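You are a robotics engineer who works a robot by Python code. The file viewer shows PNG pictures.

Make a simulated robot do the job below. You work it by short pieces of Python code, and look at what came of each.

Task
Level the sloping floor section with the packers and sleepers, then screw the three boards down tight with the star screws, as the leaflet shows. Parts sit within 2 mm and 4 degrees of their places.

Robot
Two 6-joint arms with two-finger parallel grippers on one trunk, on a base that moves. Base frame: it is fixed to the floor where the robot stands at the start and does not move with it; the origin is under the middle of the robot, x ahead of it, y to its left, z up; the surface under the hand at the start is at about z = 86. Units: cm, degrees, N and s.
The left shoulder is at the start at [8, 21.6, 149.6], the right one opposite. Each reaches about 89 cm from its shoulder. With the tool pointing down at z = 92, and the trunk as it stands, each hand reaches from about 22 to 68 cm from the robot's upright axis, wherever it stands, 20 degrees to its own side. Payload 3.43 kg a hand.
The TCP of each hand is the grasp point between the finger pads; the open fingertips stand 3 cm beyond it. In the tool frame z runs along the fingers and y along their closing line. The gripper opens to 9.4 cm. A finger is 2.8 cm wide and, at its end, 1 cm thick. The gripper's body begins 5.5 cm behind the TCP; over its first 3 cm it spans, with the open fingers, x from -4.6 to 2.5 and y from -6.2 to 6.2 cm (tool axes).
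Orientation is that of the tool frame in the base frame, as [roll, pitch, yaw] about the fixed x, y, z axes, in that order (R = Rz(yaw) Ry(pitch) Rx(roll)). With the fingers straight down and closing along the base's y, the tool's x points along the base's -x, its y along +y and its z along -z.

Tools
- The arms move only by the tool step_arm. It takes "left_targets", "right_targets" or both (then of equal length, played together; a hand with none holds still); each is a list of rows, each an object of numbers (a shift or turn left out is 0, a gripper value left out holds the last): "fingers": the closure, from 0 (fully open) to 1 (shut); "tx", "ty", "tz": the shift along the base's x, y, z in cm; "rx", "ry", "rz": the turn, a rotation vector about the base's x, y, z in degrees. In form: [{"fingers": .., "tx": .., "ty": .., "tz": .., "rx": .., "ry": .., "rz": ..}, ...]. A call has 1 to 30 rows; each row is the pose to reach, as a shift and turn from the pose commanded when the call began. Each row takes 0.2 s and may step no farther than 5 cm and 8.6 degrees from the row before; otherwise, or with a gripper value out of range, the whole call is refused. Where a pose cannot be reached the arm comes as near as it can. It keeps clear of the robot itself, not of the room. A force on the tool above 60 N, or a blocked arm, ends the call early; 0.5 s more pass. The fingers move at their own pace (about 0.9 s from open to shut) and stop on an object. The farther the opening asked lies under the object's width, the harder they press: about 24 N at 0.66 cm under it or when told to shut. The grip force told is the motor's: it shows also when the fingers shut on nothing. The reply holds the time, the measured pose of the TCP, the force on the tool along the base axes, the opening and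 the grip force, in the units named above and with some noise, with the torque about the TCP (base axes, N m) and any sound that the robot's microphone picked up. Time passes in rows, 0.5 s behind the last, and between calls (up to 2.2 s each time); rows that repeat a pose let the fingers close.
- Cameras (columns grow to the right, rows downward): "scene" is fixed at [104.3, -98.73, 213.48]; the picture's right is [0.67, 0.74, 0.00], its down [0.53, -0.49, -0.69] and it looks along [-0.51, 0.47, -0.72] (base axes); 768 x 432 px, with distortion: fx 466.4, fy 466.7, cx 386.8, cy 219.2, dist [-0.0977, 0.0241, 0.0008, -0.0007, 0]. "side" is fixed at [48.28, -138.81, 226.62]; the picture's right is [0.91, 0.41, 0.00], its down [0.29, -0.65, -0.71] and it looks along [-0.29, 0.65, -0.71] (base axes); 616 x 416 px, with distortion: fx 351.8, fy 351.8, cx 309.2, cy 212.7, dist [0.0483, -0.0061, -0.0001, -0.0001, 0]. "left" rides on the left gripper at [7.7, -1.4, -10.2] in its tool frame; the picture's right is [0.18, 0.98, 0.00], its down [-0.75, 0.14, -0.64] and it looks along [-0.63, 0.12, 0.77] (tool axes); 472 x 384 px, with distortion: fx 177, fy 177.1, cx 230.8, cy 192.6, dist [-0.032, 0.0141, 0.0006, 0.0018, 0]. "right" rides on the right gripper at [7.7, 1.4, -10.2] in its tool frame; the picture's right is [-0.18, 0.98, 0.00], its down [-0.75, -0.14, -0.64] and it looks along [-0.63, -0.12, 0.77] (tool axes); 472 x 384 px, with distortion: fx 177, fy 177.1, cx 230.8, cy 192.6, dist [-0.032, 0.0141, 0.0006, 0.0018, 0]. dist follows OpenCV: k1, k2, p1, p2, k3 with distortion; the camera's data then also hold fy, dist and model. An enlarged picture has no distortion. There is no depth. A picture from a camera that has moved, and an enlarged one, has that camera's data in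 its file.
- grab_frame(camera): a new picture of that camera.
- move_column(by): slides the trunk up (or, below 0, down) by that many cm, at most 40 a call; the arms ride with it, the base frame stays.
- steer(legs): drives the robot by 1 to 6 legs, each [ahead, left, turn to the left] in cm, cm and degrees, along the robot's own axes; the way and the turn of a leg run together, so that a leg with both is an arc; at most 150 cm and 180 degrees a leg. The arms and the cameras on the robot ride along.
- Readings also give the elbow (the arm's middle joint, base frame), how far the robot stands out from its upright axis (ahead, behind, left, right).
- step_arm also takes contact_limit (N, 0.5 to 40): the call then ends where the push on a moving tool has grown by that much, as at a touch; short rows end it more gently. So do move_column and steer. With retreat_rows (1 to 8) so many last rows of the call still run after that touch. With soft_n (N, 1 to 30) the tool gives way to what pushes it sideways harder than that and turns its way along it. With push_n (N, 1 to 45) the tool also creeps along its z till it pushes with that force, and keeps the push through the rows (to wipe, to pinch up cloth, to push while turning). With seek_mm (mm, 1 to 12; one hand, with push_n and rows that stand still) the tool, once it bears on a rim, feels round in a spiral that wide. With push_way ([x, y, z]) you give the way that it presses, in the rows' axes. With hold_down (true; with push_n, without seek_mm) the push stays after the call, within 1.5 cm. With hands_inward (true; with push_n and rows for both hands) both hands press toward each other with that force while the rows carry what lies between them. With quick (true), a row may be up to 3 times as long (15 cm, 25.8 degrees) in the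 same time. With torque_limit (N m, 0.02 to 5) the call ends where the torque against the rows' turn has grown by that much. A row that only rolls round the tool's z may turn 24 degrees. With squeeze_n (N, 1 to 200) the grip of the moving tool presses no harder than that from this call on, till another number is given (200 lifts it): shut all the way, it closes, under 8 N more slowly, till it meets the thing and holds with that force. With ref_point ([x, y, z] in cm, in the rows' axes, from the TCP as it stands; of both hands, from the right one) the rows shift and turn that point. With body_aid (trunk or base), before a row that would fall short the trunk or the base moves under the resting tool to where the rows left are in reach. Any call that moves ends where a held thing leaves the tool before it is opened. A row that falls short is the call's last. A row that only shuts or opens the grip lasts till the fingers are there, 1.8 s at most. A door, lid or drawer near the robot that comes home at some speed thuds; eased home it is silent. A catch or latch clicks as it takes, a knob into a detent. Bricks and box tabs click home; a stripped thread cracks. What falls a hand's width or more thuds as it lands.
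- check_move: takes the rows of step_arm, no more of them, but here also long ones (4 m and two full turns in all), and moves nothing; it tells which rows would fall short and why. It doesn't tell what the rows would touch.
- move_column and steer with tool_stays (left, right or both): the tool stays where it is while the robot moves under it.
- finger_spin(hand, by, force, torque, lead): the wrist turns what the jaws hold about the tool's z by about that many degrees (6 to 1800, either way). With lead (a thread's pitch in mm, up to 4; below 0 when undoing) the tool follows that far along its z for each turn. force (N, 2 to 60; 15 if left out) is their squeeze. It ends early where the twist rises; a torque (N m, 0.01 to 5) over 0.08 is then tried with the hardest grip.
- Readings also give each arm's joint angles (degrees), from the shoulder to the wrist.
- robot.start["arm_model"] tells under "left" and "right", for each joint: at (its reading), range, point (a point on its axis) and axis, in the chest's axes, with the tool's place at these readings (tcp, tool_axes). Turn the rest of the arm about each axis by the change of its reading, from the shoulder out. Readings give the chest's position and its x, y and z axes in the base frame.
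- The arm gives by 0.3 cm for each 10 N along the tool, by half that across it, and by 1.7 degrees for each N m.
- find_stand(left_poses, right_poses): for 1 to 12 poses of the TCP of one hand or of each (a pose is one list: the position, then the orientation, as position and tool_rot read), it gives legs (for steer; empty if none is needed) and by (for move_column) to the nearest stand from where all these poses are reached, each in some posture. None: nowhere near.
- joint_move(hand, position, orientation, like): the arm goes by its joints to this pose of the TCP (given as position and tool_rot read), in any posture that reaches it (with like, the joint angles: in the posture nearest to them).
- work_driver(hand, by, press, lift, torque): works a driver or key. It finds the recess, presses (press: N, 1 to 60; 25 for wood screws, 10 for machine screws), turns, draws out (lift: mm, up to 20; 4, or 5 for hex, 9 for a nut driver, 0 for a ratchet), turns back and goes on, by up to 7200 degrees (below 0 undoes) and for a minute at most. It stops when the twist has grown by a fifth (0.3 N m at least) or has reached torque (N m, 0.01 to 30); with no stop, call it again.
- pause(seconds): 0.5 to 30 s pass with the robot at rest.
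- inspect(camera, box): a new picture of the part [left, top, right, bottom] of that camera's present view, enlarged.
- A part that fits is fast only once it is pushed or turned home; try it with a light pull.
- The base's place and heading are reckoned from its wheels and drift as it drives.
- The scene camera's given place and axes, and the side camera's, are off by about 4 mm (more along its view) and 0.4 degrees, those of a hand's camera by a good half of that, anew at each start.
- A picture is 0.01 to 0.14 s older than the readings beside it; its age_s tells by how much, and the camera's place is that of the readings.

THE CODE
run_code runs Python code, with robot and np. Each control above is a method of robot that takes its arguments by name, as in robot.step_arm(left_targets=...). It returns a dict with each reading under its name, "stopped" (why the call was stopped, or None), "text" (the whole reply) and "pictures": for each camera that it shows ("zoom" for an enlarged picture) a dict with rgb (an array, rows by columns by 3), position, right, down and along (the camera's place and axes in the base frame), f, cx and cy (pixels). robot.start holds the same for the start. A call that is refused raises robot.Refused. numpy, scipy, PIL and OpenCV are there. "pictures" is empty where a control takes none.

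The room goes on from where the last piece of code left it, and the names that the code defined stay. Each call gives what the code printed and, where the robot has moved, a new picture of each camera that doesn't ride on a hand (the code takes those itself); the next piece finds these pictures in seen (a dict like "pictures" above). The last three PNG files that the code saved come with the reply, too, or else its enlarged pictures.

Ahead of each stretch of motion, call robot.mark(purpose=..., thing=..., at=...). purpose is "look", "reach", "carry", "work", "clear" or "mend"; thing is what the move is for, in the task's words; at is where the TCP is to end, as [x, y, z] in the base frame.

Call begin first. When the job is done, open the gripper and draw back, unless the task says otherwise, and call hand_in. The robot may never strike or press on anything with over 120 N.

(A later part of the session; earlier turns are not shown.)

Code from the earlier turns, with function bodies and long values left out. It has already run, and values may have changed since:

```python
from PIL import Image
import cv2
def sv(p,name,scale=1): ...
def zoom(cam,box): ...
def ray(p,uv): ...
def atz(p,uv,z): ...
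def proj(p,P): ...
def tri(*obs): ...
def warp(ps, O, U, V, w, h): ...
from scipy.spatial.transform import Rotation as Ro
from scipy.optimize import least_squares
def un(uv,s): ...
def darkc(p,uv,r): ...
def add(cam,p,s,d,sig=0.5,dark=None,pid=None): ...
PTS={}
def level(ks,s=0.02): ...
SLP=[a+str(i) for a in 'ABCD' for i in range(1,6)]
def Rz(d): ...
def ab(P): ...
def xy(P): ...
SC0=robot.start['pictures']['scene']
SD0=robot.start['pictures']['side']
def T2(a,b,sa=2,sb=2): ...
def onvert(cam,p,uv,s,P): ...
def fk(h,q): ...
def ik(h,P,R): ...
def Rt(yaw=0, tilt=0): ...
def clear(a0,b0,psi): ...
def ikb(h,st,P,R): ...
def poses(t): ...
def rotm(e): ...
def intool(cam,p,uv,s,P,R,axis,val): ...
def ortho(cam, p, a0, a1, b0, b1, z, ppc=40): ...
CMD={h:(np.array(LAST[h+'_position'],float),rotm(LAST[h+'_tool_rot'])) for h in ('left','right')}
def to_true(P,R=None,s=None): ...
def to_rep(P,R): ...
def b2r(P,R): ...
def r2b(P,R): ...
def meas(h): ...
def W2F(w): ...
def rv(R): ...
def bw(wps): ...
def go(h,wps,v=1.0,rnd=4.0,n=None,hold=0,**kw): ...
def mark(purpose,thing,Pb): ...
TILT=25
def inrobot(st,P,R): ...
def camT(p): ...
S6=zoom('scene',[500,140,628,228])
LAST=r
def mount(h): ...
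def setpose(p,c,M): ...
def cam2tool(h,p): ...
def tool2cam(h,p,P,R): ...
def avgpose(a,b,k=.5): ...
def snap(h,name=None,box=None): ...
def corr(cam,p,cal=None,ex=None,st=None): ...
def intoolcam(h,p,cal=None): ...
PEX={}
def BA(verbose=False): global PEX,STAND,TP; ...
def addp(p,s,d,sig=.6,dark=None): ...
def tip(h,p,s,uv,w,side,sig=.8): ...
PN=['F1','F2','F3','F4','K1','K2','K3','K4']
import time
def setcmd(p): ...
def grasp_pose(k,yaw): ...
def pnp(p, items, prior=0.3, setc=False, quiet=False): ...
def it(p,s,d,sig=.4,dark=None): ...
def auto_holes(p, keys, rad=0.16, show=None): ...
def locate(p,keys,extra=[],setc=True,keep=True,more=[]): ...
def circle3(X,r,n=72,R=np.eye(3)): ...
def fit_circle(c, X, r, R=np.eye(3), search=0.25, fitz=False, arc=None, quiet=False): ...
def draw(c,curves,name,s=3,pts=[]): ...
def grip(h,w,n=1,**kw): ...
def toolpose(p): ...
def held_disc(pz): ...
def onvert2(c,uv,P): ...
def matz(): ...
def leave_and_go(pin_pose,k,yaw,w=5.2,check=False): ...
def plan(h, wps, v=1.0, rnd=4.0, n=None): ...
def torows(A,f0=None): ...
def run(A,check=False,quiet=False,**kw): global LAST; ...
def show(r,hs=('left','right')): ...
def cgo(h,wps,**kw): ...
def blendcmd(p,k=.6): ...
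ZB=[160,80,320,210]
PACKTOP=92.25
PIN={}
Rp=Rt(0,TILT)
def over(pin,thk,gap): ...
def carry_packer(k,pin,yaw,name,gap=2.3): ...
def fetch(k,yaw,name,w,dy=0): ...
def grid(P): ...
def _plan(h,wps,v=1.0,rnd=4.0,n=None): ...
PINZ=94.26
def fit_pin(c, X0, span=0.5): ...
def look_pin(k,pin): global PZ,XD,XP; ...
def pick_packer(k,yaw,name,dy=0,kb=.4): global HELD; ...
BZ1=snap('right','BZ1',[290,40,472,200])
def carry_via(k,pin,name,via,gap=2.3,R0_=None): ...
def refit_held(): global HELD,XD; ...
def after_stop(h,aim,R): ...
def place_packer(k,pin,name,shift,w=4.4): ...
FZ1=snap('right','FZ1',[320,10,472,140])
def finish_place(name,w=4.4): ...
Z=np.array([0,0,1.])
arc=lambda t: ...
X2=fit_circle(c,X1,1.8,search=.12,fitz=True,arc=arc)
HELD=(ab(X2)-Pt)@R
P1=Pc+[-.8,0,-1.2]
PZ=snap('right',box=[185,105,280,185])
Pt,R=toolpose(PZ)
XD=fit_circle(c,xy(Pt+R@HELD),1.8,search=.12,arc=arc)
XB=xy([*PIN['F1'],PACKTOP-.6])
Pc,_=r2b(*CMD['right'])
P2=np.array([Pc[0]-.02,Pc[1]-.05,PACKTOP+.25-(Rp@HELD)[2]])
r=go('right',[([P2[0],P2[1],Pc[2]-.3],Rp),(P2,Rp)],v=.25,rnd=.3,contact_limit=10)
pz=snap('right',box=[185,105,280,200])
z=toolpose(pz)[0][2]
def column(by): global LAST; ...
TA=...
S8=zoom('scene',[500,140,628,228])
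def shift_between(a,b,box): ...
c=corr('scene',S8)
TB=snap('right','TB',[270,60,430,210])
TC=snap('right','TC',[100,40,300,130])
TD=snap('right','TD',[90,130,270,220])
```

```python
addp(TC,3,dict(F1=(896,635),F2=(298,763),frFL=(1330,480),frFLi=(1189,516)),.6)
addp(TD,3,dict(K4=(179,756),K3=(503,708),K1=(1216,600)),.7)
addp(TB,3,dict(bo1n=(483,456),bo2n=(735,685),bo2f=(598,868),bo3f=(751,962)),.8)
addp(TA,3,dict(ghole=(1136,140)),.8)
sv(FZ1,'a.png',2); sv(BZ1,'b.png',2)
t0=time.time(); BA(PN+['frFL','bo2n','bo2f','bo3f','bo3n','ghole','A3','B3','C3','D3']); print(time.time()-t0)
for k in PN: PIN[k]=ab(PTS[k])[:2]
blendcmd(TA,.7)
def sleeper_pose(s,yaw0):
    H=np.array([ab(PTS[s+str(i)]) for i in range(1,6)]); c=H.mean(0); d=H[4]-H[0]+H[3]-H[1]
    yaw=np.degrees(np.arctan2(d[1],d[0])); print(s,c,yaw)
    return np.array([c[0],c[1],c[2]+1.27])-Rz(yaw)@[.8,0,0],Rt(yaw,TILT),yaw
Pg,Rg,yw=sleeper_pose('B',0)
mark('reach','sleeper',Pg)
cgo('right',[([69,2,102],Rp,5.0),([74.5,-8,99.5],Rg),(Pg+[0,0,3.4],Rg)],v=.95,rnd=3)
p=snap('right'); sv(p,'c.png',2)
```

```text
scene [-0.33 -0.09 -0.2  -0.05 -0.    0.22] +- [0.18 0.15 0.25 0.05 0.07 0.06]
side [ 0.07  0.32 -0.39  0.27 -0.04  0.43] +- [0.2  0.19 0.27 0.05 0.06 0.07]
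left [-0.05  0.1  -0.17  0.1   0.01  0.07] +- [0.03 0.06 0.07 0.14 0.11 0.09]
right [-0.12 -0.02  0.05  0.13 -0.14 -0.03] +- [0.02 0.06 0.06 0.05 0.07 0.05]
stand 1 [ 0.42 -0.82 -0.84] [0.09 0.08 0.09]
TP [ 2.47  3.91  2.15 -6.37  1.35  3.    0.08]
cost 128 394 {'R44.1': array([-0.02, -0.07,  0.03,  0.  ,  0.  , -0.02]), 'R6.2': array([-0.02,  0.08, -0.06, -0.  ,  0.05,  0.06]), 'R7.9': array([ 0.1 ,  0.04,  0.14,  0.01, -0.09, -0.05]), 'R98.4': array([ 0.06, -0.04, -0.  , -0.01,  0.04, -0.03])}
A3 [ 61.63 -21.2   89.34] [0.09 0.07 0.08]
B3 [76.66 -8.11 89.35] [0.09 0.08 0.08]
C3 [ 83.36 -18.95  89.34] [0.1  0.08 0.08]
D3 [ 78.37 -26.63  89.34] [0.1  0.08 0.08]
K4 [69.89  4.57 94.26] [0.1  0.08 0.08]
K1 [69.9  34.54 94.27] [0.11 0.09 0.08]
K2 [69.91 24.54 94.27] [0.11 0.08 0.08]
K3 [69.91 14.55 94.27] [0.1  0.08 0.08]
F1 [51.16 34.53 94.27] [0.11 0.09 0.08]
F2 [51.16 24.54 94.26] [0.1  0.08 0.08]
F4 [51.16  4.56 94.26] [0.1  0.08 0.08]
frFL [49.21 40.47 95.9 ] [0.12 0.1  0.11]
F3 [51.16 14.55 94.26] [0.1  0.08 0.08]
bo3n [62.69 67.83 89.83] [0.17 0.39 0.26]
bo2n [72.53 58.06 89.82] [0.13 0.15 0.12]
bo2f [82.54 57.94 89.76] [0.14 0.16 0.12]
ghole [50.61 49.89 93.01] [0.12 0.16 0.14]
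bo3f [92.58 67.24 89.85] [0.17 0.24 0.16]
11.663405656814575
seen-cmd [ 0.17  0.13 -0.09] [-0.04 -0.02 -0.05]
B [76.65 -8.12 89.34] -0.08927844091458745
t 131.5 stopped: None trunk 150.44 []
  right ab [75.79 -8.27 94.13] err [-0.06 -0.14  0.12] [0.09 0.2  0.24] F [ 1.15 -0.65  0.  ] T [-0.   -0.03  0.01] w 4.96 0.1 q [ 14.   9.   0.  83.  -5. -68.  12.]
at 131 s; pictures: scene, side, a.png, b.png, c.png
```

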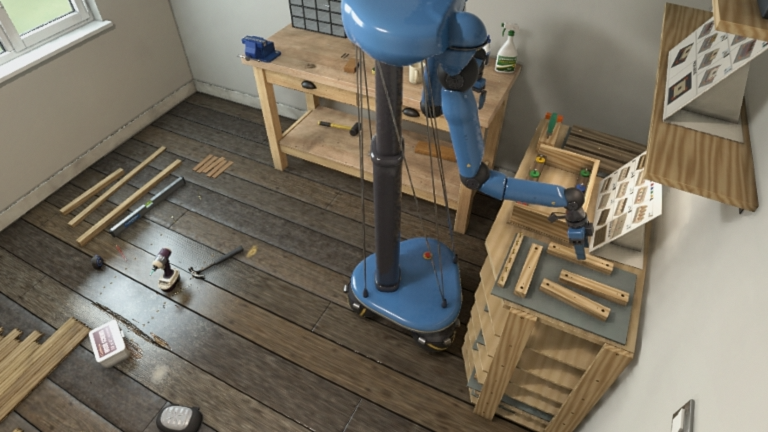

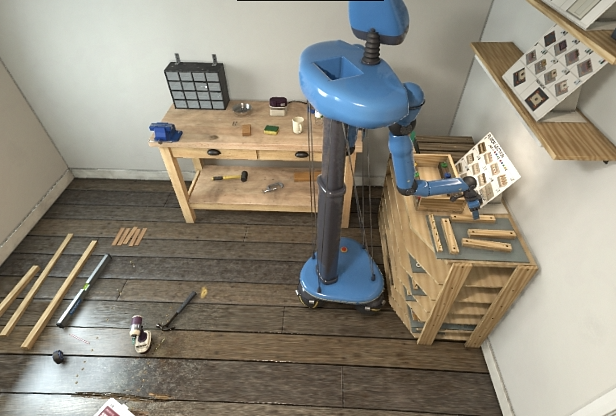

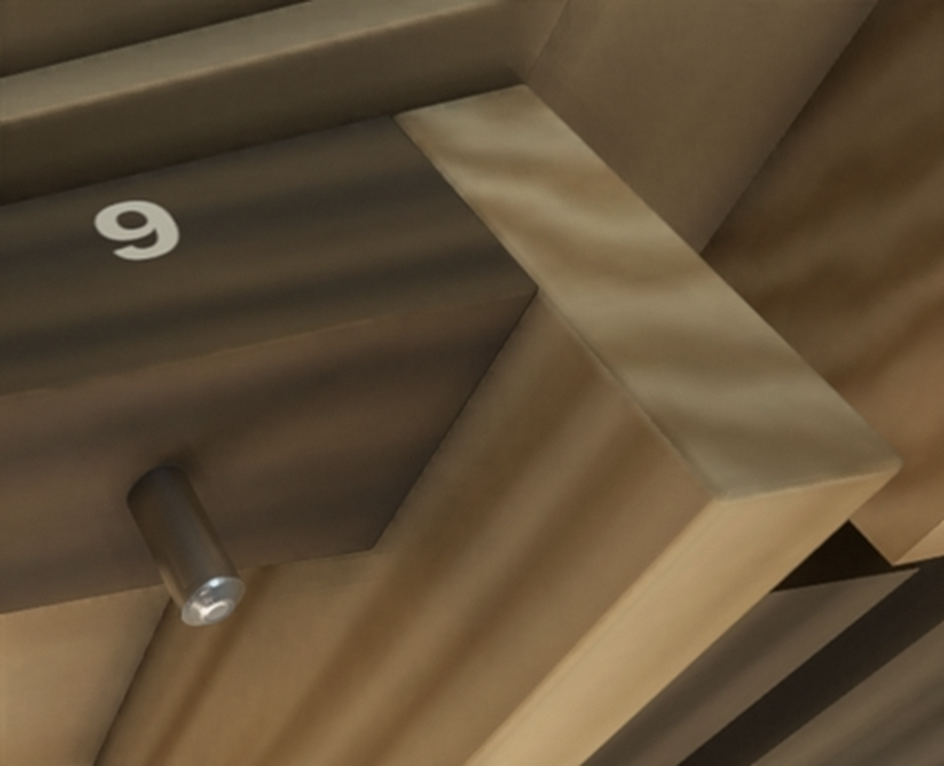

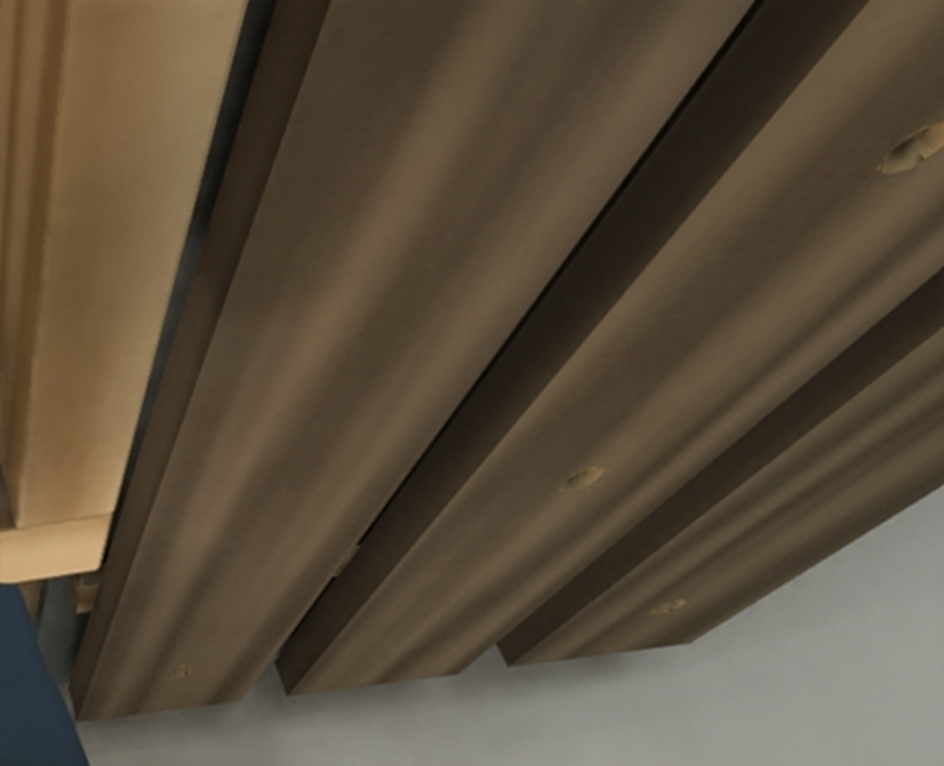

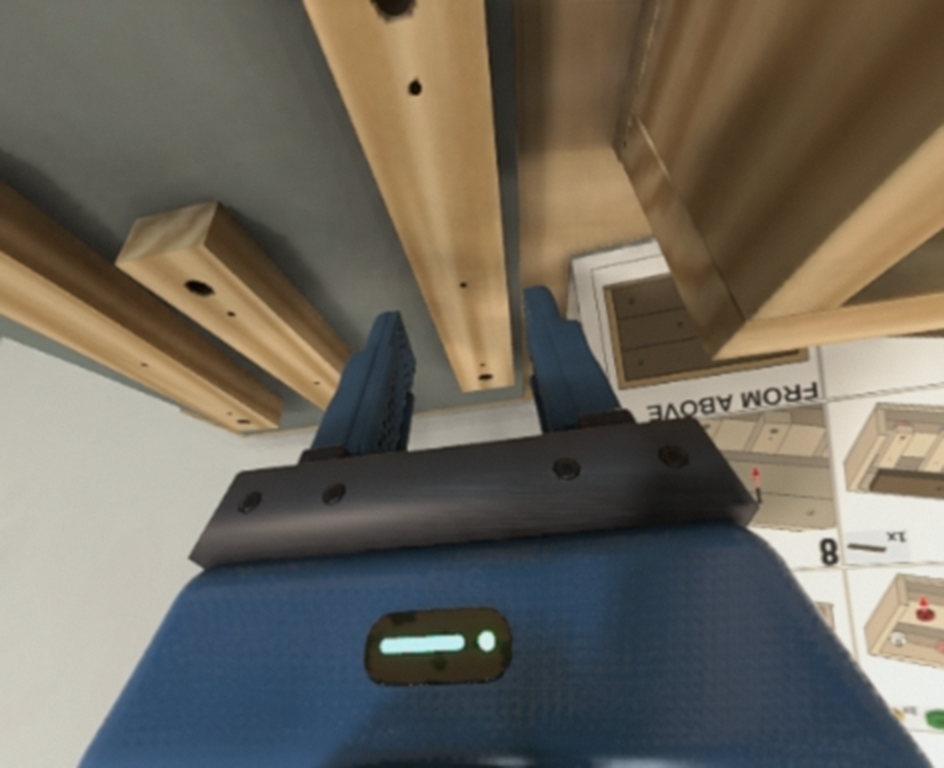

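```python
SL_U={1:-9.37,2:-7.56,3:0,4:7.56,5:9.37}
def fit_sleeper(pics,s,c0,R0_,quiet=False):
    # c0: top centre (ab), R0_: sleeper axes (ab); returns the fitted pose
    its=[]
    for i,u in SL_U.items(): PTS['Z%d'%i]=xy(c0+R0_@[u,0,0])
    for q in pics: its+=auto_holes(q,['Z%d'%i for i in SL_U])
    def pose(x): return c0+x[:3],Ro.from_rotvec(np.radians([0,x[3],x[4]])).as_matrix()@R0_ if abs(R0_[0,0])>.7 else Ro.from_rotvec(np.radians([x[3],0,x[4]])).as_matrix()@R0_
    def res(x):
        c,R=pose(x); return np.concatenate([(proj(corr('right',q),xy(c+R@[SL_U[int(k[1])],0,0]))[0]-uv)/sg for q,X,uv,sg,k in its]+[x[:2]/.3,[x[2]/.03,x[3]/.5,x[4]/.7]])
    f=least_squares(res,np.zeros(5),loss='soft_l1',f_scale=2)
    print('sleeper holes',[i[4] for i in its],'change',f.x,'maxres',np.abs(f.fun).max().round(1))
    return pose(f.x)
def sl_pics(): return [snap('right'),snap('right',box=[150,0,290,114]),snap('right',box=[195,150,275,215])]
def pick_sleeper(s,kb=.35,flip=False):
    global HS,HR
    p=snap('right'); locate(p,SLP,more=[snap('right',box=ZB)],setc=False,keep=False); blendcmd(p,kb)
    Pg,Rg,yw=sleeper_pose(s,0); mark('reach','sleeper',Pg)
    r=go('right',[(Pg,Rg)],v=.3,contact_limit=4)
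    if r['stopped']: return False
    p=snap('right'); locate(p,SLP,more=[snap('right',box=[150,0,290,114]),snap('right',box=ZB)],setc=False,keep=False); blendcmd(p,.6); ex=PEX[p['pid']].copy(); before=toolpose(p)
    r=grip('right',3.0)
    ps=sl_pics(); sv(ps[0],'a.png',2)
    # the hand barely moves in closing: keep the pose seen before it
    P,R=cam2tool('right',ps[0]); Pb,Rb=b2r(*before); PEX[ps[0]['pid']]=np.r_[Pb-P,rv(Rb@R.T)]
    c0=np.mean([ab(PTS[s+str(i)]) for i in range(1,6)],0)
    c,Rs=fit_sleeper(ps,s,c0,Rz(yw)); Pt,R=toolpose(ps[0])
    HS=(c-Pt)@R; HR=R.T@Rs; print('held',HS,'offset',(c-Pt)@Rz(yw),'turn',rv(Rt(0,TILT)@HR))
    for i in range(1,6): SLP.remove(s+str(i))
    return 3.5<r['right_grip_width']<3.95
print(pick_sleeper('B'))
```

```text
found ['B2', 'B3', 'B5', 'C1', 'C2', 'D5', 'B3', 'B4', 'B5']
pnp ex [-0.07 -0.01  0.02 -0.12 -0.06 -0.01] sd [0.01 0.01 0.02 0.1  0.1  0.05] n 9 maxres 1.2 tool ab [75.74 -8.22 94.17]
seen-cmd [-0.11 -0.1   0.16] [-0.11  0.18  0.2 ]
B [76.65 -8.12 89.34] -0.08927844091458745
t 133.5 stopped: None trunk 150.44 []
  right ab [76.03 -8.12 90.55] err [ 0.18 -0.   -0.06] [0.09 0.2  0.24] F [-0.13 -0.06  0.7 ] T [-0.01  0.   -0.01] w 4.96 0.1 q [ 14.  10.   0.  75.  -5. -61.  12.]
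found ['B2', 'B3', 'B5', 'C1', 'C2', 'D5', 'B2', 'B3']
pnp ex [-0.08 -0.03  0.05  0.03 -0.12  0.06] sd [0.01 0.   0.01 0.09 0.11 0.04] n 8 maxres 1.5 tool ab [75.98 -8.1  90.67]
seen-cmd [0.13 0.03 0.06] [-0.01  0.05  0.26]
t 134.3 stopped: None trunk 150.44 []
  right ab [76.02 -8.12 90.5 ] err [ 0.09 -0.01 -0.14] [ 0.17 -0.33 -0.08] F [0.38 0.28 0.06] T [ 0.03  0.02 -0.01] w 3.77 18.3 q [ 14.  10.   0.  75.  -5. -60.  12.]
sleeper holes ['Z2', 'Z3', 'Z5', 'Z2', 'Z3', 'Z4'] change [-0.04  0.03  0.1   0.34  0.16] maxres 3.3
held [-0.04  0.    1.38] offset [ 0.62  0.01 -1.23] turn [-0.01  0.28 -0.11]
True
at 134 s; pictures: scene, side, a.png
```

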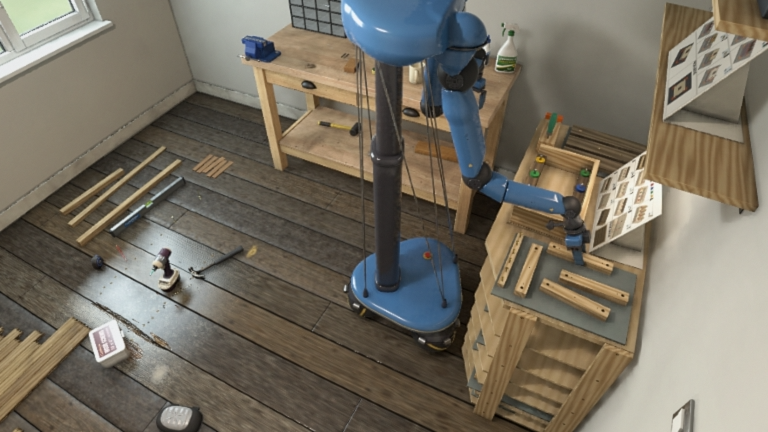

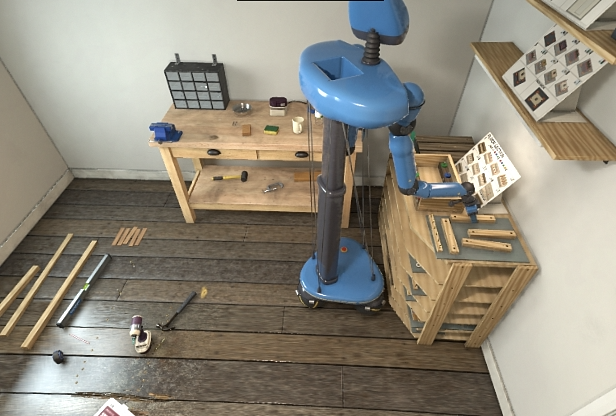

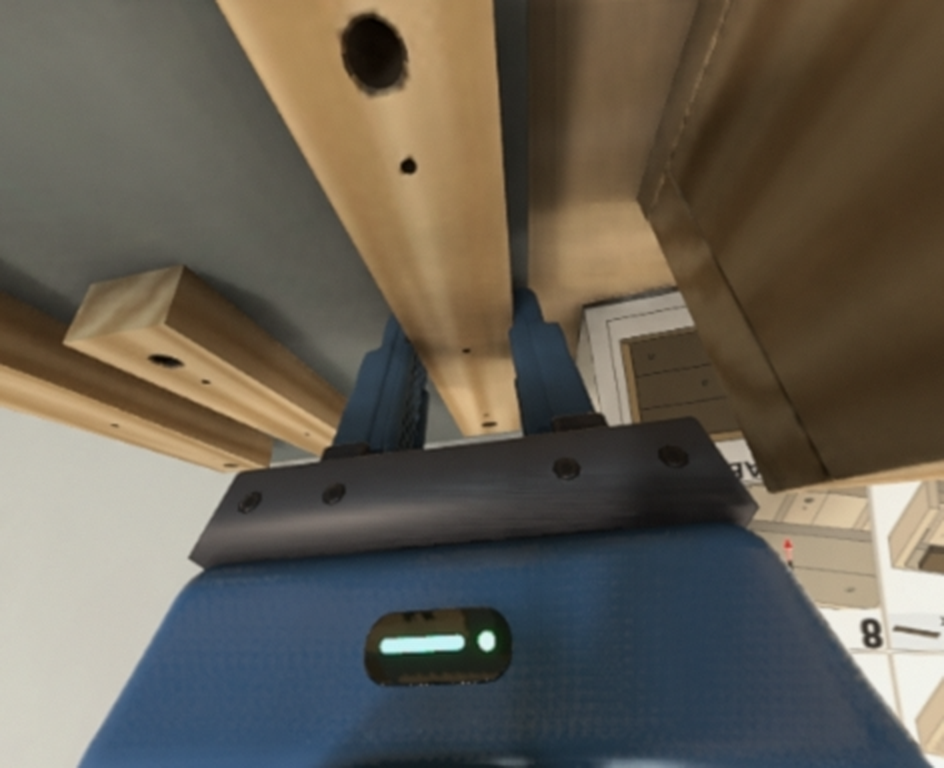

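```python
def zoom_at(h,X,half=22):
    p=snap(h); c=corr(h,p); z=(X-c['position'])@c['along']
    if z<3: return None
    u,v=proj(c,X)[0]
    if not(8<u<464 and 8<v<376): return None
    u=np.clip(u,half*1.23,472-half*1.23); v=np.clip(v,half,384-half)
    return snap(h,box=[float(u-half*1.23),float(v-half),float(u+half*1.23),float(v+half)])
def pins_pnp(h,pins,name='c.png',extra=[]):
    its=[]; tiles=[]
    for k in pins:
        X0=xy([*PIN[k],PINZ-.19]); q=zoom_at(h,X0,32)
        if q is None: continue
        c=corr(h,q); X=fit_pin(c,X0,.45); uv=proj(c,X)[0]; print(k,(ab(X)-ab(X0))[:2])
        its.append((q,X0,uv,1.3)); draw(c,[(circle3(X,.39),(255,255,0)),(circle3(X+[0,0,.19],.2),(255,0,255))],'t.png',1)
        im=np.array(Image.open('t.png')); u,v=np.clip(uv.astype(int),80,[392,300]); tiles.append(cv2.resize(im[v-80:v+80,u-80:u+80],None,fx=2,fy=2))
    if tiles: Image.fromarray(np.hstack(tiles)).save(name)
    return pnp(its[0][0],its+extra,prior=.12)
_fc=fit_circle
def fit_circle(*a,**k): k.setdefault('quiet',True); return _fc(*a,**k)
def sleeper_aim(i,gap):
    c=(PIN['F%d'%i]+PIN['K%d'%i])/2; R=Rt(0,TILT)@Ro.from_rotvec(np.radians(rv(Rt(0,TILT)@HR))@Rt(0,TILT)*-1).as_matrix()
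    return np.array([c[0],c[1],PINZ+gap+2.5])-R@HS,R
def look_sleeper(i,pins):
    global PS
    ps=sl_pics(); PS=ps[0]; sv(ps[0],'a.png',2)
    pins_pnp('right',pins); Pt,R=toolpose(ps[0])
    c,Rs=fit_sleeper(ps,'Z',Pt+R@HS,R@HR)
    for k,u in (('F',-9.37),('K',9.37)):
        X=c+Rs@[u,0,-2.5]; print(k,'hole bottom',X,'to pin',PIN[k+str(i)]-X[:2])
    print('tool-cmd',Pt-r2b(*CMD['right'])[0],rv(R@r2b(*CMD['right'])[1].T),'sleeper turn',rv(Rs))
    return c,Rs
Pt,R=r2b(*CMD['right']); Pa,Ra=sleeper_aim(1,1.0); print(Pa,rv(Ra@HR))
mark('carry','sleeper',sleeper_aim(1,-2)[0])
cgo('right',[(Pt+[0,0,4],R,2.4),([71,-8.3,100.6],R),([64,2,101.2],Ra),(Pa+[0,-3,1.6],Ra),(Pa,Ra)],v=.85,rnd=3)
cS,RS=look_sleeper(1,['F2','K2','F3','K3'])
sv(zoom('scene',[520,130,610,190]),'b.png',1.5)
```

```text
[59.9  34.53 98.99] [ 0. -0.  0.]
t 138.2 stopped: None trunk 150.44 []
  right ab [59.87 34.55 98.79] err [-0.03  0.03 -0.2 ] [-0.01 -0.12 -0.2 ] F [-2.14  0.27 -0.9 ] T [-0.   -0.01 -0.03] w 3.73 23.5 q [-39.  37.   0.  47. -24. -74.  69.]
K2 [ 0.09 -0.02]
K3 [ 0.15 -0.14]
pnp ex [ 0.02 -0.02 -0.05  0.03  0.02  0.  ] sd [0.09 0.04 0.05 0.11 0.12 0.11] n 2 maxres 0.4 tool ab [59.91 34.61 98.76]
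sleeper holes ['Z2', 'Z3', 'Z5', 'Z2', 'Z3', 'Z4'] change [-0.02 -0.01  0.   -1.71 -0.1 ] maxres 3.4
F hole bottom [51.24 34.66 94.75] to pin [-0.07 -0.13]
K hole bottom [69.97 34.57 95.33] to pin [-0.07 -0.03]
tool-cmd [ 0.01  0.08 -0.22] [ 0.07 -0.07 -0.19] sleeper turn [ 0.07 -1.78 -0.28]
at 138 s; pictures: scene, side, t.png, c.png, b.png
```

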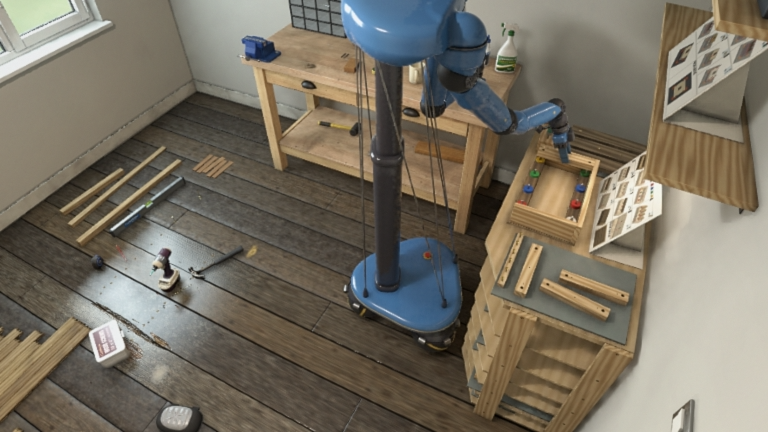

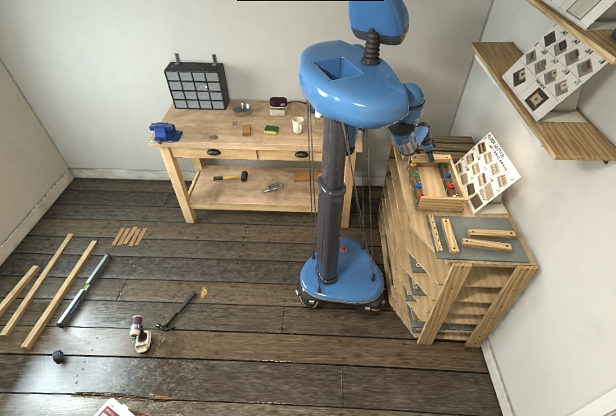

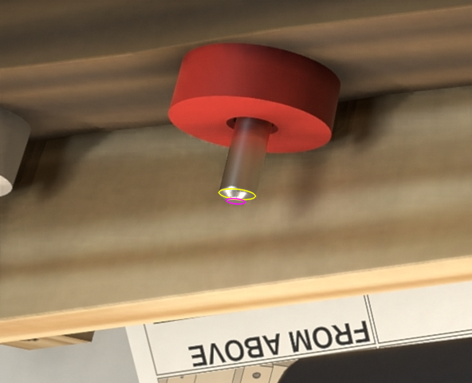

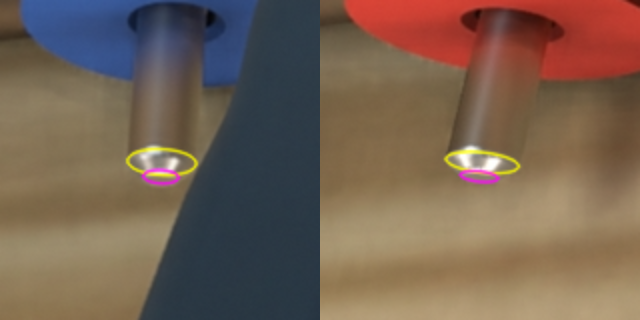

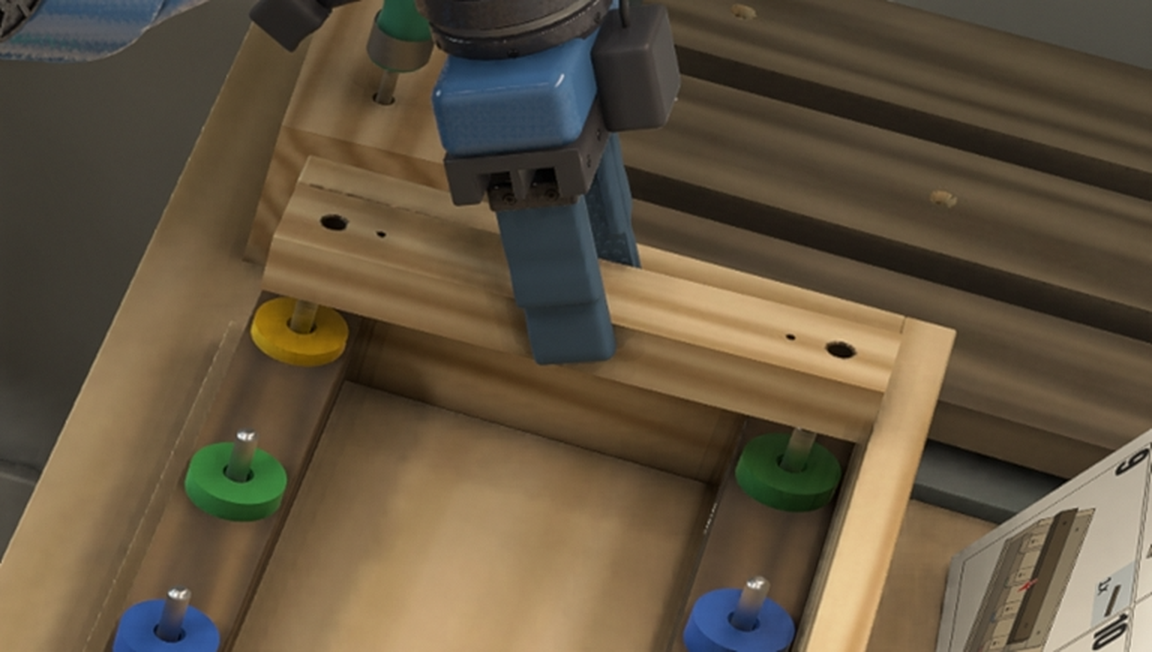

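```python
def fixed_holes(guess,tag=None):
    # triangulate dark holes from the two fixed cameras; guess: dict name->ab point
    out={}
    for k,X in guess.items():
        PTS[k]=xy(X); ob=[]
        for cam,full in (('scene',SC0),('side',SD0)):
            u,v=proj(corr(cam,full),PTS[k])[0]; hw=(50,28) if cam=='scene' else (40,27)
            q=dict(zoom(cam,[float(u-hw[0]),float(v-hw[1]),float(u+hw[0]),float(v+hw[1])])); q['cam']=cam
            f=auto_holes(q,[k])
            if f: ob.append((corr(cam,q),f[0][2]))
        if len(ob)==2: X2,e=tri(*ob); out[k]=ab(X2); print(k,ab(X2),e,'guess',X)
        elif ob: out[k]=ab(atz(*ob[0],X[2])); print(k,'one view',out[k],'guess',X)
        else: print(k,'not seen')
    return out
o=fixed_holes({'Z%d'%i:cS+RS@[SL_U[i],0,0] for i in (1,2,4,5)})
print(LAST['text'])
```

```text
Z1 [51.21 34.72 97.2 ] [0.02, 0.02] guess [51.16 34.66 97.25]
Z2 [53.02 34.66 97.32] [0.01, 0.01] guess [52.97 34.65 97.3 ]
Z4 [68.19 34.56 97.81] [0.01, 0.01] guess [68.08 34.57 97.77]
Z5 [69.99 34.58 97.84] [0.01, 0.01] guess [69.89 34.56 97.83]
clock: 138.2
left_position: [-4.54, 50.07, 103.35]
left_tool_rot: [-179.9, 0.2, -81.2]
left_ft_force: [-0.1, -0.6, 0.2]
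left_ft_torque: [0.02, 0.03, 0.0]
left_grip_width: 9.38
left_grip_force: 0.1
left_joint angles: [51.7, -13.2, 0.0, 127.2, 0.1, -113.9, 0.0]
left_elbow: [-0.03, 19.59, 114.57]
right_position: [42.99, 54.02, 98.79]
right_tool_rot: [-180.0, 25.4, -158.6]
right_ft_force: [-2.1, -0.5, -0.9]
right_ft_torque: [0.0, -0.01, -0.03]
right_grip_width: 3.73
right_grip_force: 23.5
right_joint angles: [-38.9, 37.3, 0.0, 47.4, -23.7, -74.5, 68.8]
right_elbow: [32.46, 19.51, 124.19]
right joints allow a turn about the tool's z of: [100.0, -240.0]
trunk travel left (down, up): [-83.7, 0.3]
robot x, y, heading: [9.46, 3.75, 46.8]
stands out: [63.2, 37.4, 47.3, 37.8]
chest position: [9.56, 3.77, 150.44]
chest axes: [[0.6829, 0.7305, -0.0005], [-0.7305, 0.6829, -0.0002], [0.0002, 0.0006, 1.0]]
at 138 s; pictures: 295_zoom.png, 296_zoom.png, 297_zoom.png
```

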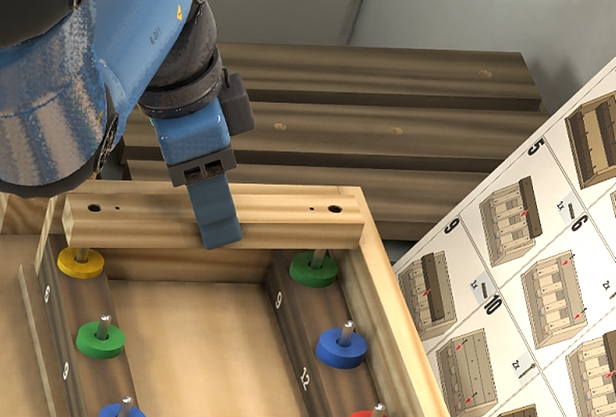

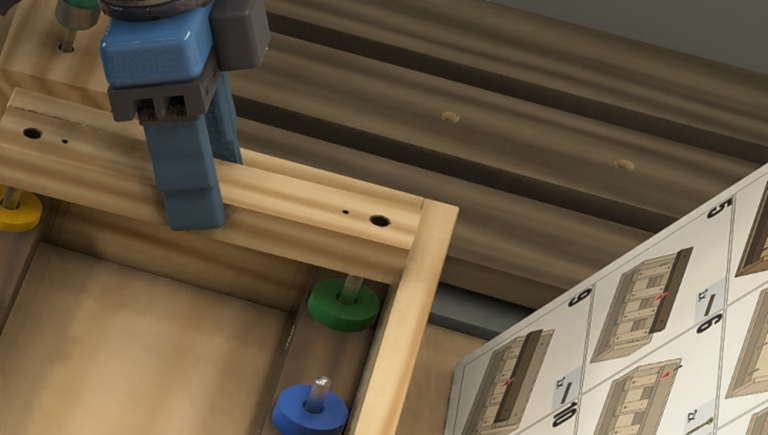

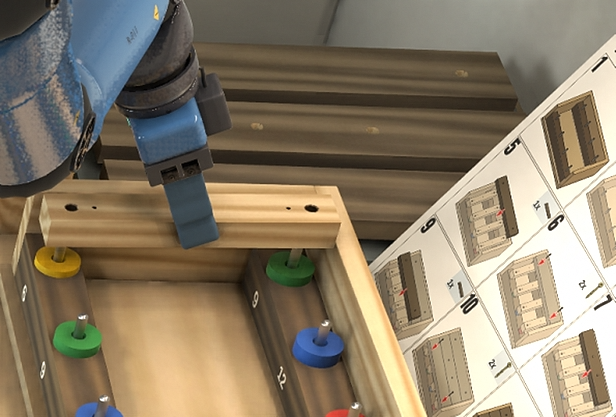

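```python
def sleeper_from(o):
    ks=[k for k in o]; U=np.array([SL_U[int(k[1])] for k in ks]); X=np.array([o[k] for k in ks])
    A=np.stack([np.ones_like(U),U],1); co=np.linalg.lstsq(A,X,rcond=None)[0]; d=co[1]/np.linalg.norm(co[1])
    return co[0],d
def lower_sleeper(i,c,d,k=.8,bias=(0,0)):
    Pc,Rc=r2b(*CMD['right']); w=np.cross(d,[1,0,0]); dR=Ro.from_rotvec(w).as_matrix()
    tgt=(PIN['F%d'%i]+PIN['K%d'%i])/2; sh=(tgt-c[:2])*k+bias; print('turn',np.degrees(w),'shift',sh)
    cc=Pc+Rc@HS; P=cc+dR@(Pc-cc)+[sh[0],sh[1],0]; R=dR@Rc
    P1=P+[0,0,-.15]; P2=P.copy(); P2[2]+=PACKTOP+2.5+.05-c[2]
    mark('carry','sleeper',P2)
    a=plan('right',bw([(P1,R)]),v=.3,n=2); keep=CMD['right']; CMD['right']=(a[-1,:3],keep[1])
    b=plan('right',bw([(P2,Rc)]),v=.3); CMD['right']=keep; b[:,3:6]=a[-1,3:6]
    r=run({'right':np.vstack([a,b])},contact_limit=12)
    if r['stopped']: after_stop('right',P2,R)
    return P2,R
c_,d_=sleeper_from(o); print(c_,d_)
P2,R2=lower_sleeper(1,c_,d_)
Pt,R=r2b(*meas('right')); cS=Pt+R@HS
o=fixed_holes({'Z%d'%i:np.array([60.53+SL_U[i],34.53,cS[2]]) for i in (1,2,4,5)}); sv(snap('right'),'a.png',2); sv(zoom('scene',[520,130,610,190]),'b.png',1.5)
```

```text
[60.6  34.63 97.54] [ 1.   -0.01  0.03]
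turn [-0.    1.93  0.42] shift [-0.06 -0.08]
t 140.2 stopped: None trunk 150.44 []
  right ab [59.85 34.61 96.15] err [-0.04  0.16 -0.11] [ 0.16 -0.34 -0.14] F [-0.13 -0.91 -0.8 ] T [ 0.01  0.03 -0.01] w 3.73 23.7 q [-38.  39.   0.  39. -22. -69.  70.]
Z1 [51.16 34.47 95.06] [0.01, 0.01] guess [51.16 34.53 94.9 ]
Z2 [52.97 34.49 95.06] [0.01, 0.01] guess [52.97 34.53 94.9 ]
Z4 [68.16 34.56 95.06] [0.0, 0.0] guess [68.09 34.53 94.9 ]
Z5 [69.95 34.54 95.05] [0.01, 0.01] guess [69.9  34.53 94.9 ]
at 140 s; pictures: scene, side, a.png, b.png
```

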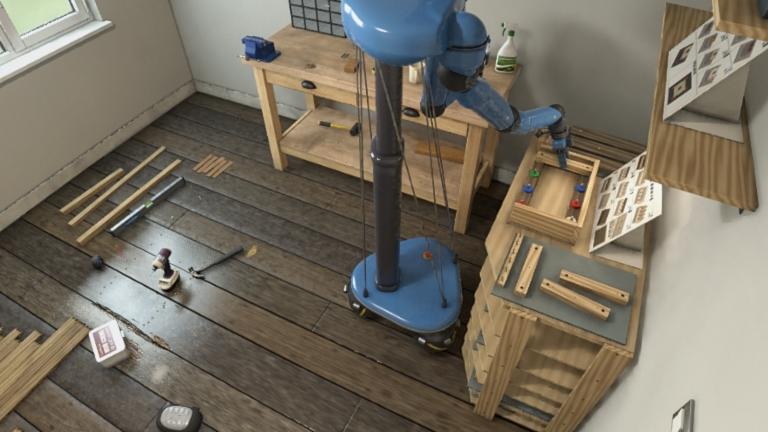

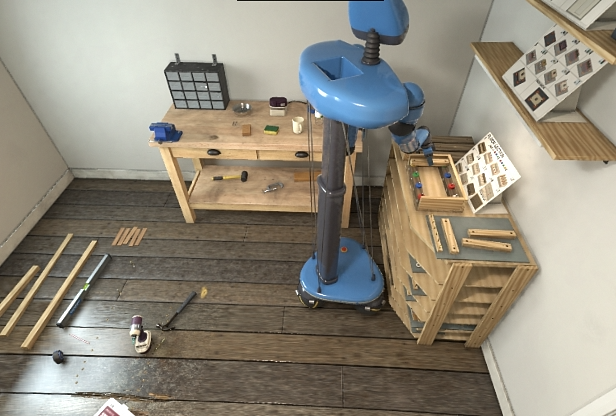

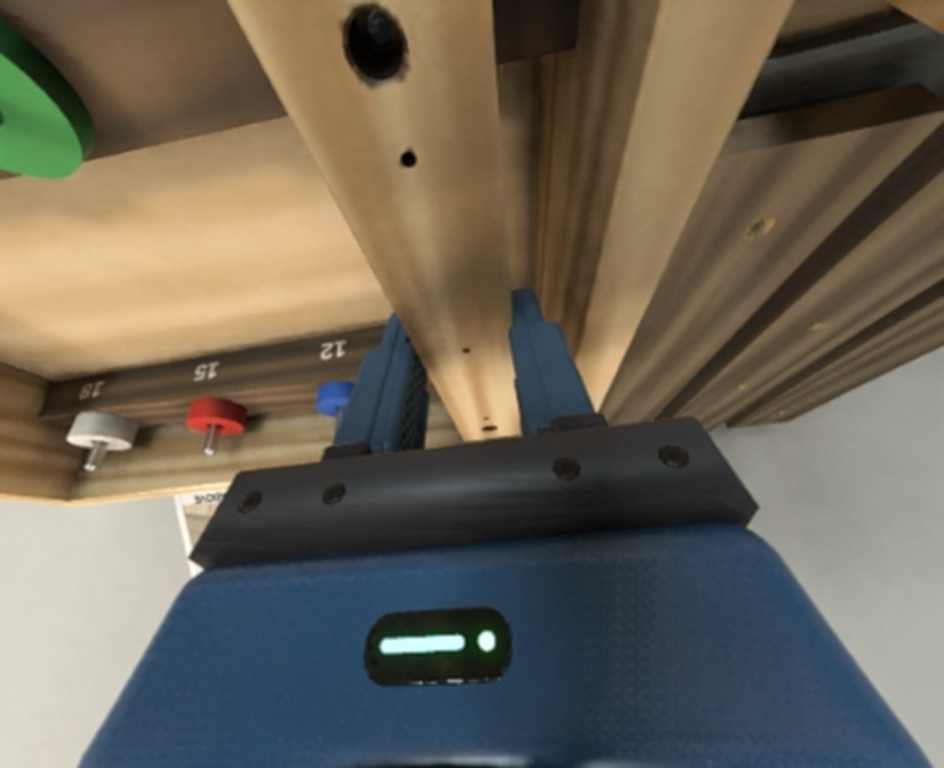

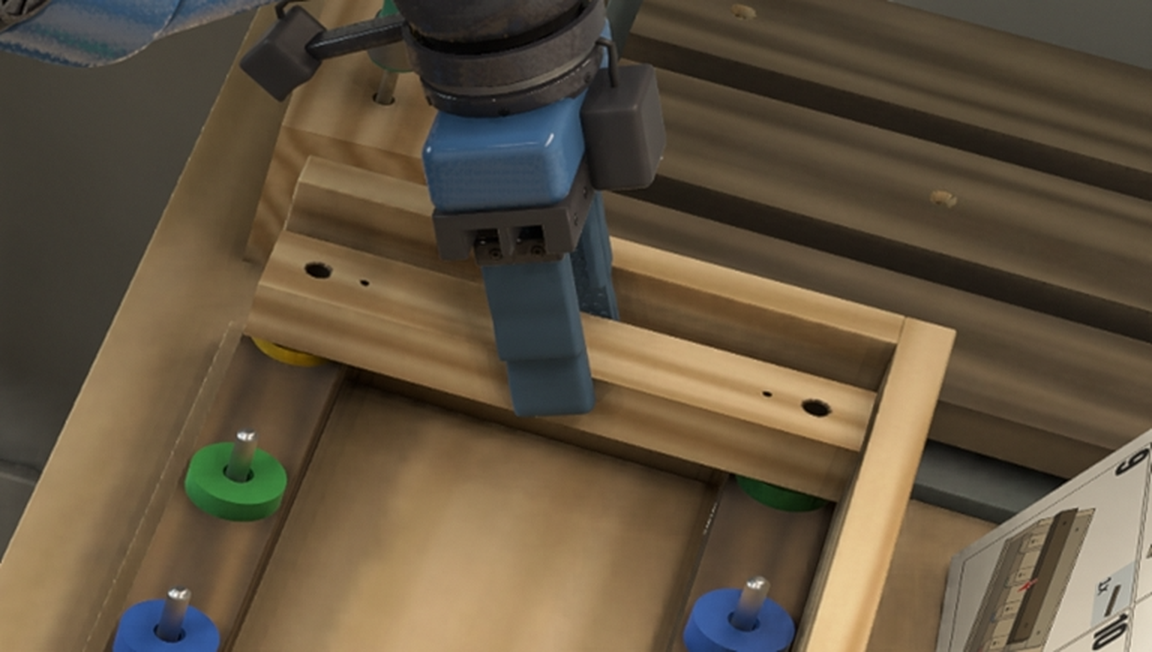

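```python
def seat_release(dz,w=4.6):
    Pc,Rc=r2b(*CMD['right'])
    if dz>.05:
        r=go('right',[(Pc-[0,0,dz],Rc)],v=.2,contact_limit=5)
        if r['stopped']: after_stop('right',Pc,Rc)
    mark('clear','sleeper',Pc+[0,0,5]); grip('right',w)
def fetch_sleeper(s):
    Pt,R=r2b(*CMD['right']); Pg,Rg,yw=sleeper_pose(s,0); mark('reach','sleeper',Pg)
    t=(Pt[1]+5)/(Pt[1]-Pg[1]); mid=[min(Pt[0]+(Pg[0]-Pt[0])*t,77),-5,100.3]
    wps=[([Pt[0],Pt[1],100.2],R),(mid,Rt(yw*.55,TILT)),(Pg+[0,0,6],Rt(yw*.97,TILT)),(Pg+[0,0,3.4],Rg)]
    cgo('right',wps,v=.95,rnd=3); sv(snap('right'),'a.png',2)
seat_release(.27)
fetch_sleeper('C')
o=fixed_holes({'Z%d'%i:np.array([60.53+SL_U[i],34.53,94.8]) for i in (1,2,3,4,5)}); SLEEP={1:o}
```

```text
t 140.8 stopped: None trunk 150.45 []
  right ab [59.96 34.49 95.99] err [ 0.08  0.04 -0.  ] [ 0.16 -0.34 -0.14] F [-0.13 -0.06 -0.4 ] T [-0.    0.04 -0.04] w 3.73 23.8 q [-38.  40.   0.  38. -23. -68.  70.]
t 141.6 stopped: None trunk 150.44 []
  right ab [59.78 34.48 95.98] err [-0.11  0.04 -0.01] [ 0.16 -0.34 -0.14] F [0.03 0.13 0.56] T [-0.    0.02  0.01] w 4.64 0.1 q [-38.  39.   0.  39. -23. -68.  70.]
C [ 83.34 -18.95  89.34] -0.04967687456819435
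t 145.4 stopped: None trunk 150.44 []
  right ab [ 82.52 -18.78  93.95] err [-0.02  0.17 -0.06] [ 0.09 -0.3  -0.1 ] F [-0.25  0.2   0.  ] T [-0.01 -0.04 -0.03] w 4.64 0.0 q [ 29.  20.   0.  68.   2. -62.  -4.]
Z1 one view [51.12 34.44 94.8 ] guess [51.16 34.53 94.8 ]
Z2 one view [52.92 34.47 94.8 ] guess [52.97 34.53 94.8 ]
Z3 [60.52 34.54 94.79] [0.0, 0.0] guess [60.53 34.53 94.8 ]
Z4 [68.1  34.6  94.75] [0.02, 0.02] guess [68.09 34.53 94.8 ]
Z5 [69.9  34.54 94.76] [0.01, 0.01] guess [69.9  34.53 94.8 ]
at 145 s; pictures: scene, side, a.png
```

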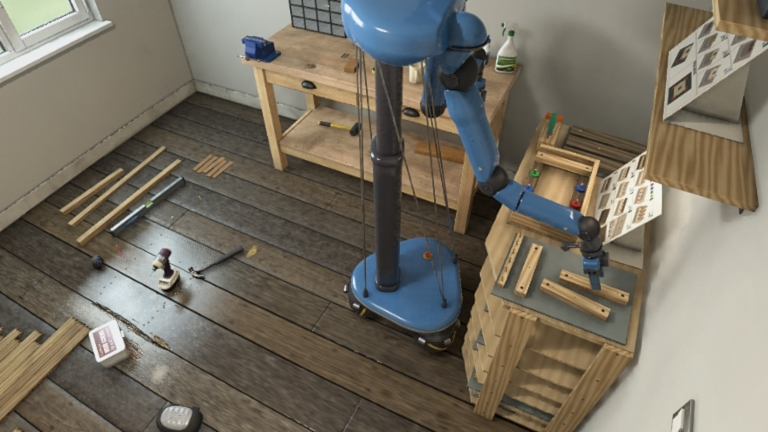

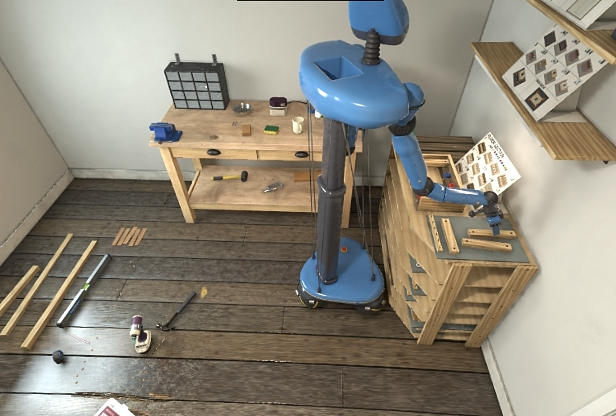

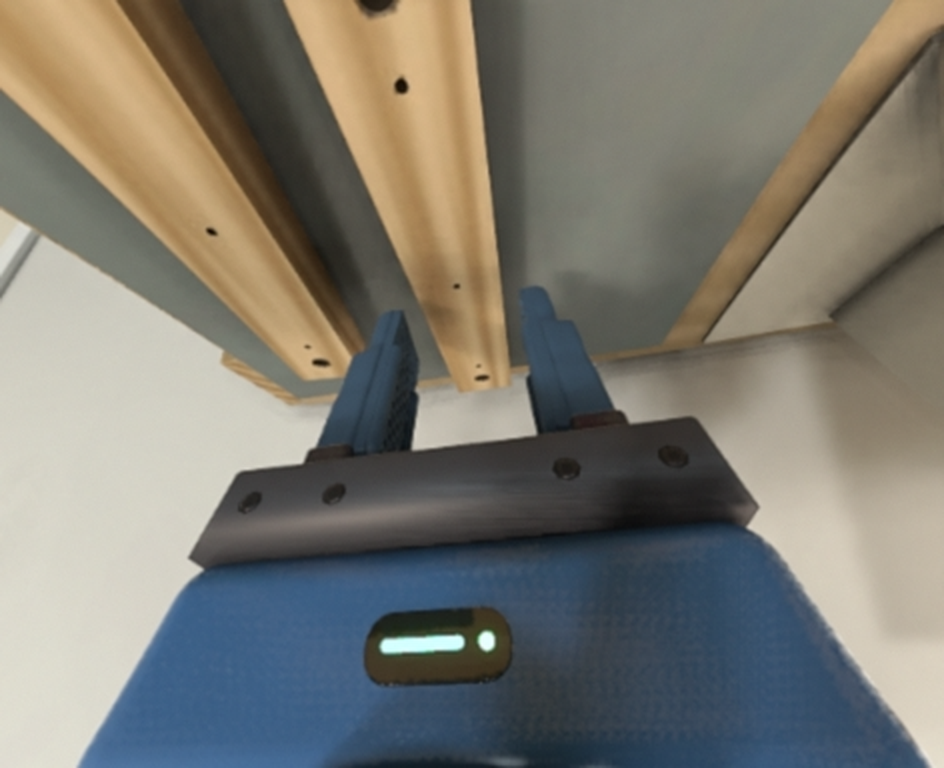

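```python
FW=1.0
def sleeper_pose(s,yaw0=0):
    H=np.array([ab(PTS[s+str(i)]) for i in range(1,6)]); c=H.mean(0); d=H[4]-H[0]+H[3]-H[1]
    yaw=np.degrees(np.arctan2(d[1],d[0]))
    return np.array([c[0],c[1],c[2]+1.22])-Rz(yaw)@[FW,0,0],Rt(yaw,TILT),yaw
def pick_sleeper(s,kb=.35):
    global HS,HR
    p=snap('right'); locate(p,SLP,more=[snap('right',box=ZB)],setc=False,keep=False); blendcmd(p,kb)
    Pg,Rg,yw=sleeper_pose(s,0); mark('reach','sleeper',Pg)
    r=go('right',[(Pg,Rg)],v=.3,contact_limit=4)
    if r['stopped']: return False
    p=snap('right'); locate(p,SLP,more=[snap('right',box=[150,0,290,114]),snap('right',box=ZB)],setc=False,keep=False); blendcmd(p,.6); before=toolpose(p)
    r=grip('right',2.4)
    ps=sl_pics()
    P,R=cam2tool('right',ps[0]); Pb,Rb=b2r(*before); PEX[ps[0]['pid']]=np.r_[Pb-P,rv(Rb@R.T)]
    c0=np.mean([ab(PTS[s+str(i)]) for i in range(1,6)],0)
    c,Rs=fit_sleeper(ps,s,c0,Rz(yw)); Pt,R=toolpose(ps[0])
    HS=(c-Pt)@R; HR=R.T@Rs; print('held',HS,'offset',(c-Pt)@Rz(yw),'turn',rv(Rt(0,TILT)@HR))
    for i in range(1,6): SLP.remove(s+str(i))
    return 3.5<r['right_grip_width']<3.95
def carry_sleeper(i,via,pins):
    global cS,RS,o
    Pt,R=r2b(*CMD['right']); Pa,Ra=sleeper_aim(i,1.15)
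    mark('carry','sleeper',sleeper_aim(i,-2)[0])
    cgo('right',[(Pt+[0,0,4.3],R)]+via+[(Pa+[0,-1.5,1.9],Ra),(Pa,Ra)],v=.85,rnd=3)
    cS,RS=look_sleeper(i,pins)
    o=fixed_holes({'Z%d'%j:cS+RS@[SL_U[j],0,0] for j in (1,2,4,5)}); sv(zoom('scene',[510,140,620,215]),'b.png',1.5)
if pick_sleeper('C'): carry_sleeper(2,[([70,-9,100.6],Rp),([63,3,101.2],Rp)],['K3','K4'])
```

```text
found ['C2', 'C3', 'C5', 'D3', 'D4', 'D5', 'C3', 'C4', 'C5']
pnp ex [ 0.01  0.02 -0.   -0.17 -0.01 -0.03] sd [0.01 0.01 0.02 0.11 0.1  0.05] n 9 maxres 1.4 tool ab [ 82.63 -18.78  93.95]
seen-cmd [ 0.08  0.18 -0.06] [ 0.06 -0.17 -0.08]
t 147.4 stopped: None trunk 150.44 []
  right ab [ 82.21 -19.    90.45] err [-0.13 -0.04 -0.11] [ 0.36 -0.2   0.03] F [-0.29 -0.21 -0.1 ] T [-0.01 -0.02  0.01] w 4.64 0.0 q [ 29.  20.   0.  60.   2. -56.  -4.]
found ['C1', 'C2', 'C3', 'C5', 'D3', 'C1', 'C2', 'C2', 'C3']
pnp ex [-0.02 -0.07 -0.   -0.09 -0.34  0.05] sd [0.02 0.01 0.01 0.11 0.14 0.05] n 9 maxres 4.5 tool ab [ 82.22 -19.05  90.5 ]
seen-cmd [-0.12 -0.1  -0.06] [ 0.28 -0.4  -0.01]
t 148.2 stopped: None trunk 150.44 []
  right ab [ 82.16 -19.05  90.54] err [-0.11 -0.04  0.02] [ 0.11 -0.02 -0.15] F [0.12 0.31 0.31] T [-0.03  0.03 -0.01] w 3.76 23.6 q [ 29.  20.   0.  61.   2. -56.  -4.]
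sleeper holes ['Z1', 'Z2', 'Z3', 'Z5', 'Z1', 'Z2', 'Z3', 'Z4'] change [-0.05 -0.09  0.01 -0.08 -0.02] maxres 4.3
held [-0.48  0.01  1.5 ] offset [ 1.07  0.01 -1.15] turn [-0.12  0.39 -0.  ]
t 152.0 stopped: None trunk 150.54 []
  right ab [59.47 24.61 99.3 ] err [0.01 0.08 0.24] [-0.03 -0.41 -0.36] F [-0.61 -1.05  2.2 ] T [-0.09 -0.34 -0.15] w 3.73 23.9 q [-34.  19.   0.  78. -22. -84.  60.]
K3 [-0.15  0.1 ]
K4 [-0.08  0.14]
pnp ex [-0.02 -0.02  0.07  0.01 -0.01 -0.03] sd [0.09 0.04 0.05 0.11 0.12 0.11] n 2 maxres 0.4 tool ab [59.48 24.65 99.38]
sleeper holes ['Z1', 'Z2', 'Z3', 'Z5', 'Z1', 'Z2', 'Z3', 'Z4'] change [-0.   -0.    0.   -0.73 -0.12] maxres 3.2
F hole bottom [51.24 24.73 95.55] to pin [-0.08 -0.19]
K hole bottom [69.98 24.57 95.92] to pin [-0.07 -0.03]
tool-cmd [0.02 0.12 0.31] [-0.   -0.38 -0.39] sleeper turn [-0.   -1.11 -0.5 ]
Z1 [51.4  24.74 97.92] [0.01, 0.01] guess [51.19 24.73 98.05]
Z2 [53.2  24.73 97.98] [0.01, 0.01] guess [53.   24.71 98.09]
Z4 [68.38 24.53 98.36] [0.01, 0.01] guess [68.12 24.58 98.38]
Z5 [70.19 24.52 98.39] [0.01, 0.01] guess [69.93 24.57 98.41]
at 152 s; pictures: scene, side, t.png, c.png, b.png
```

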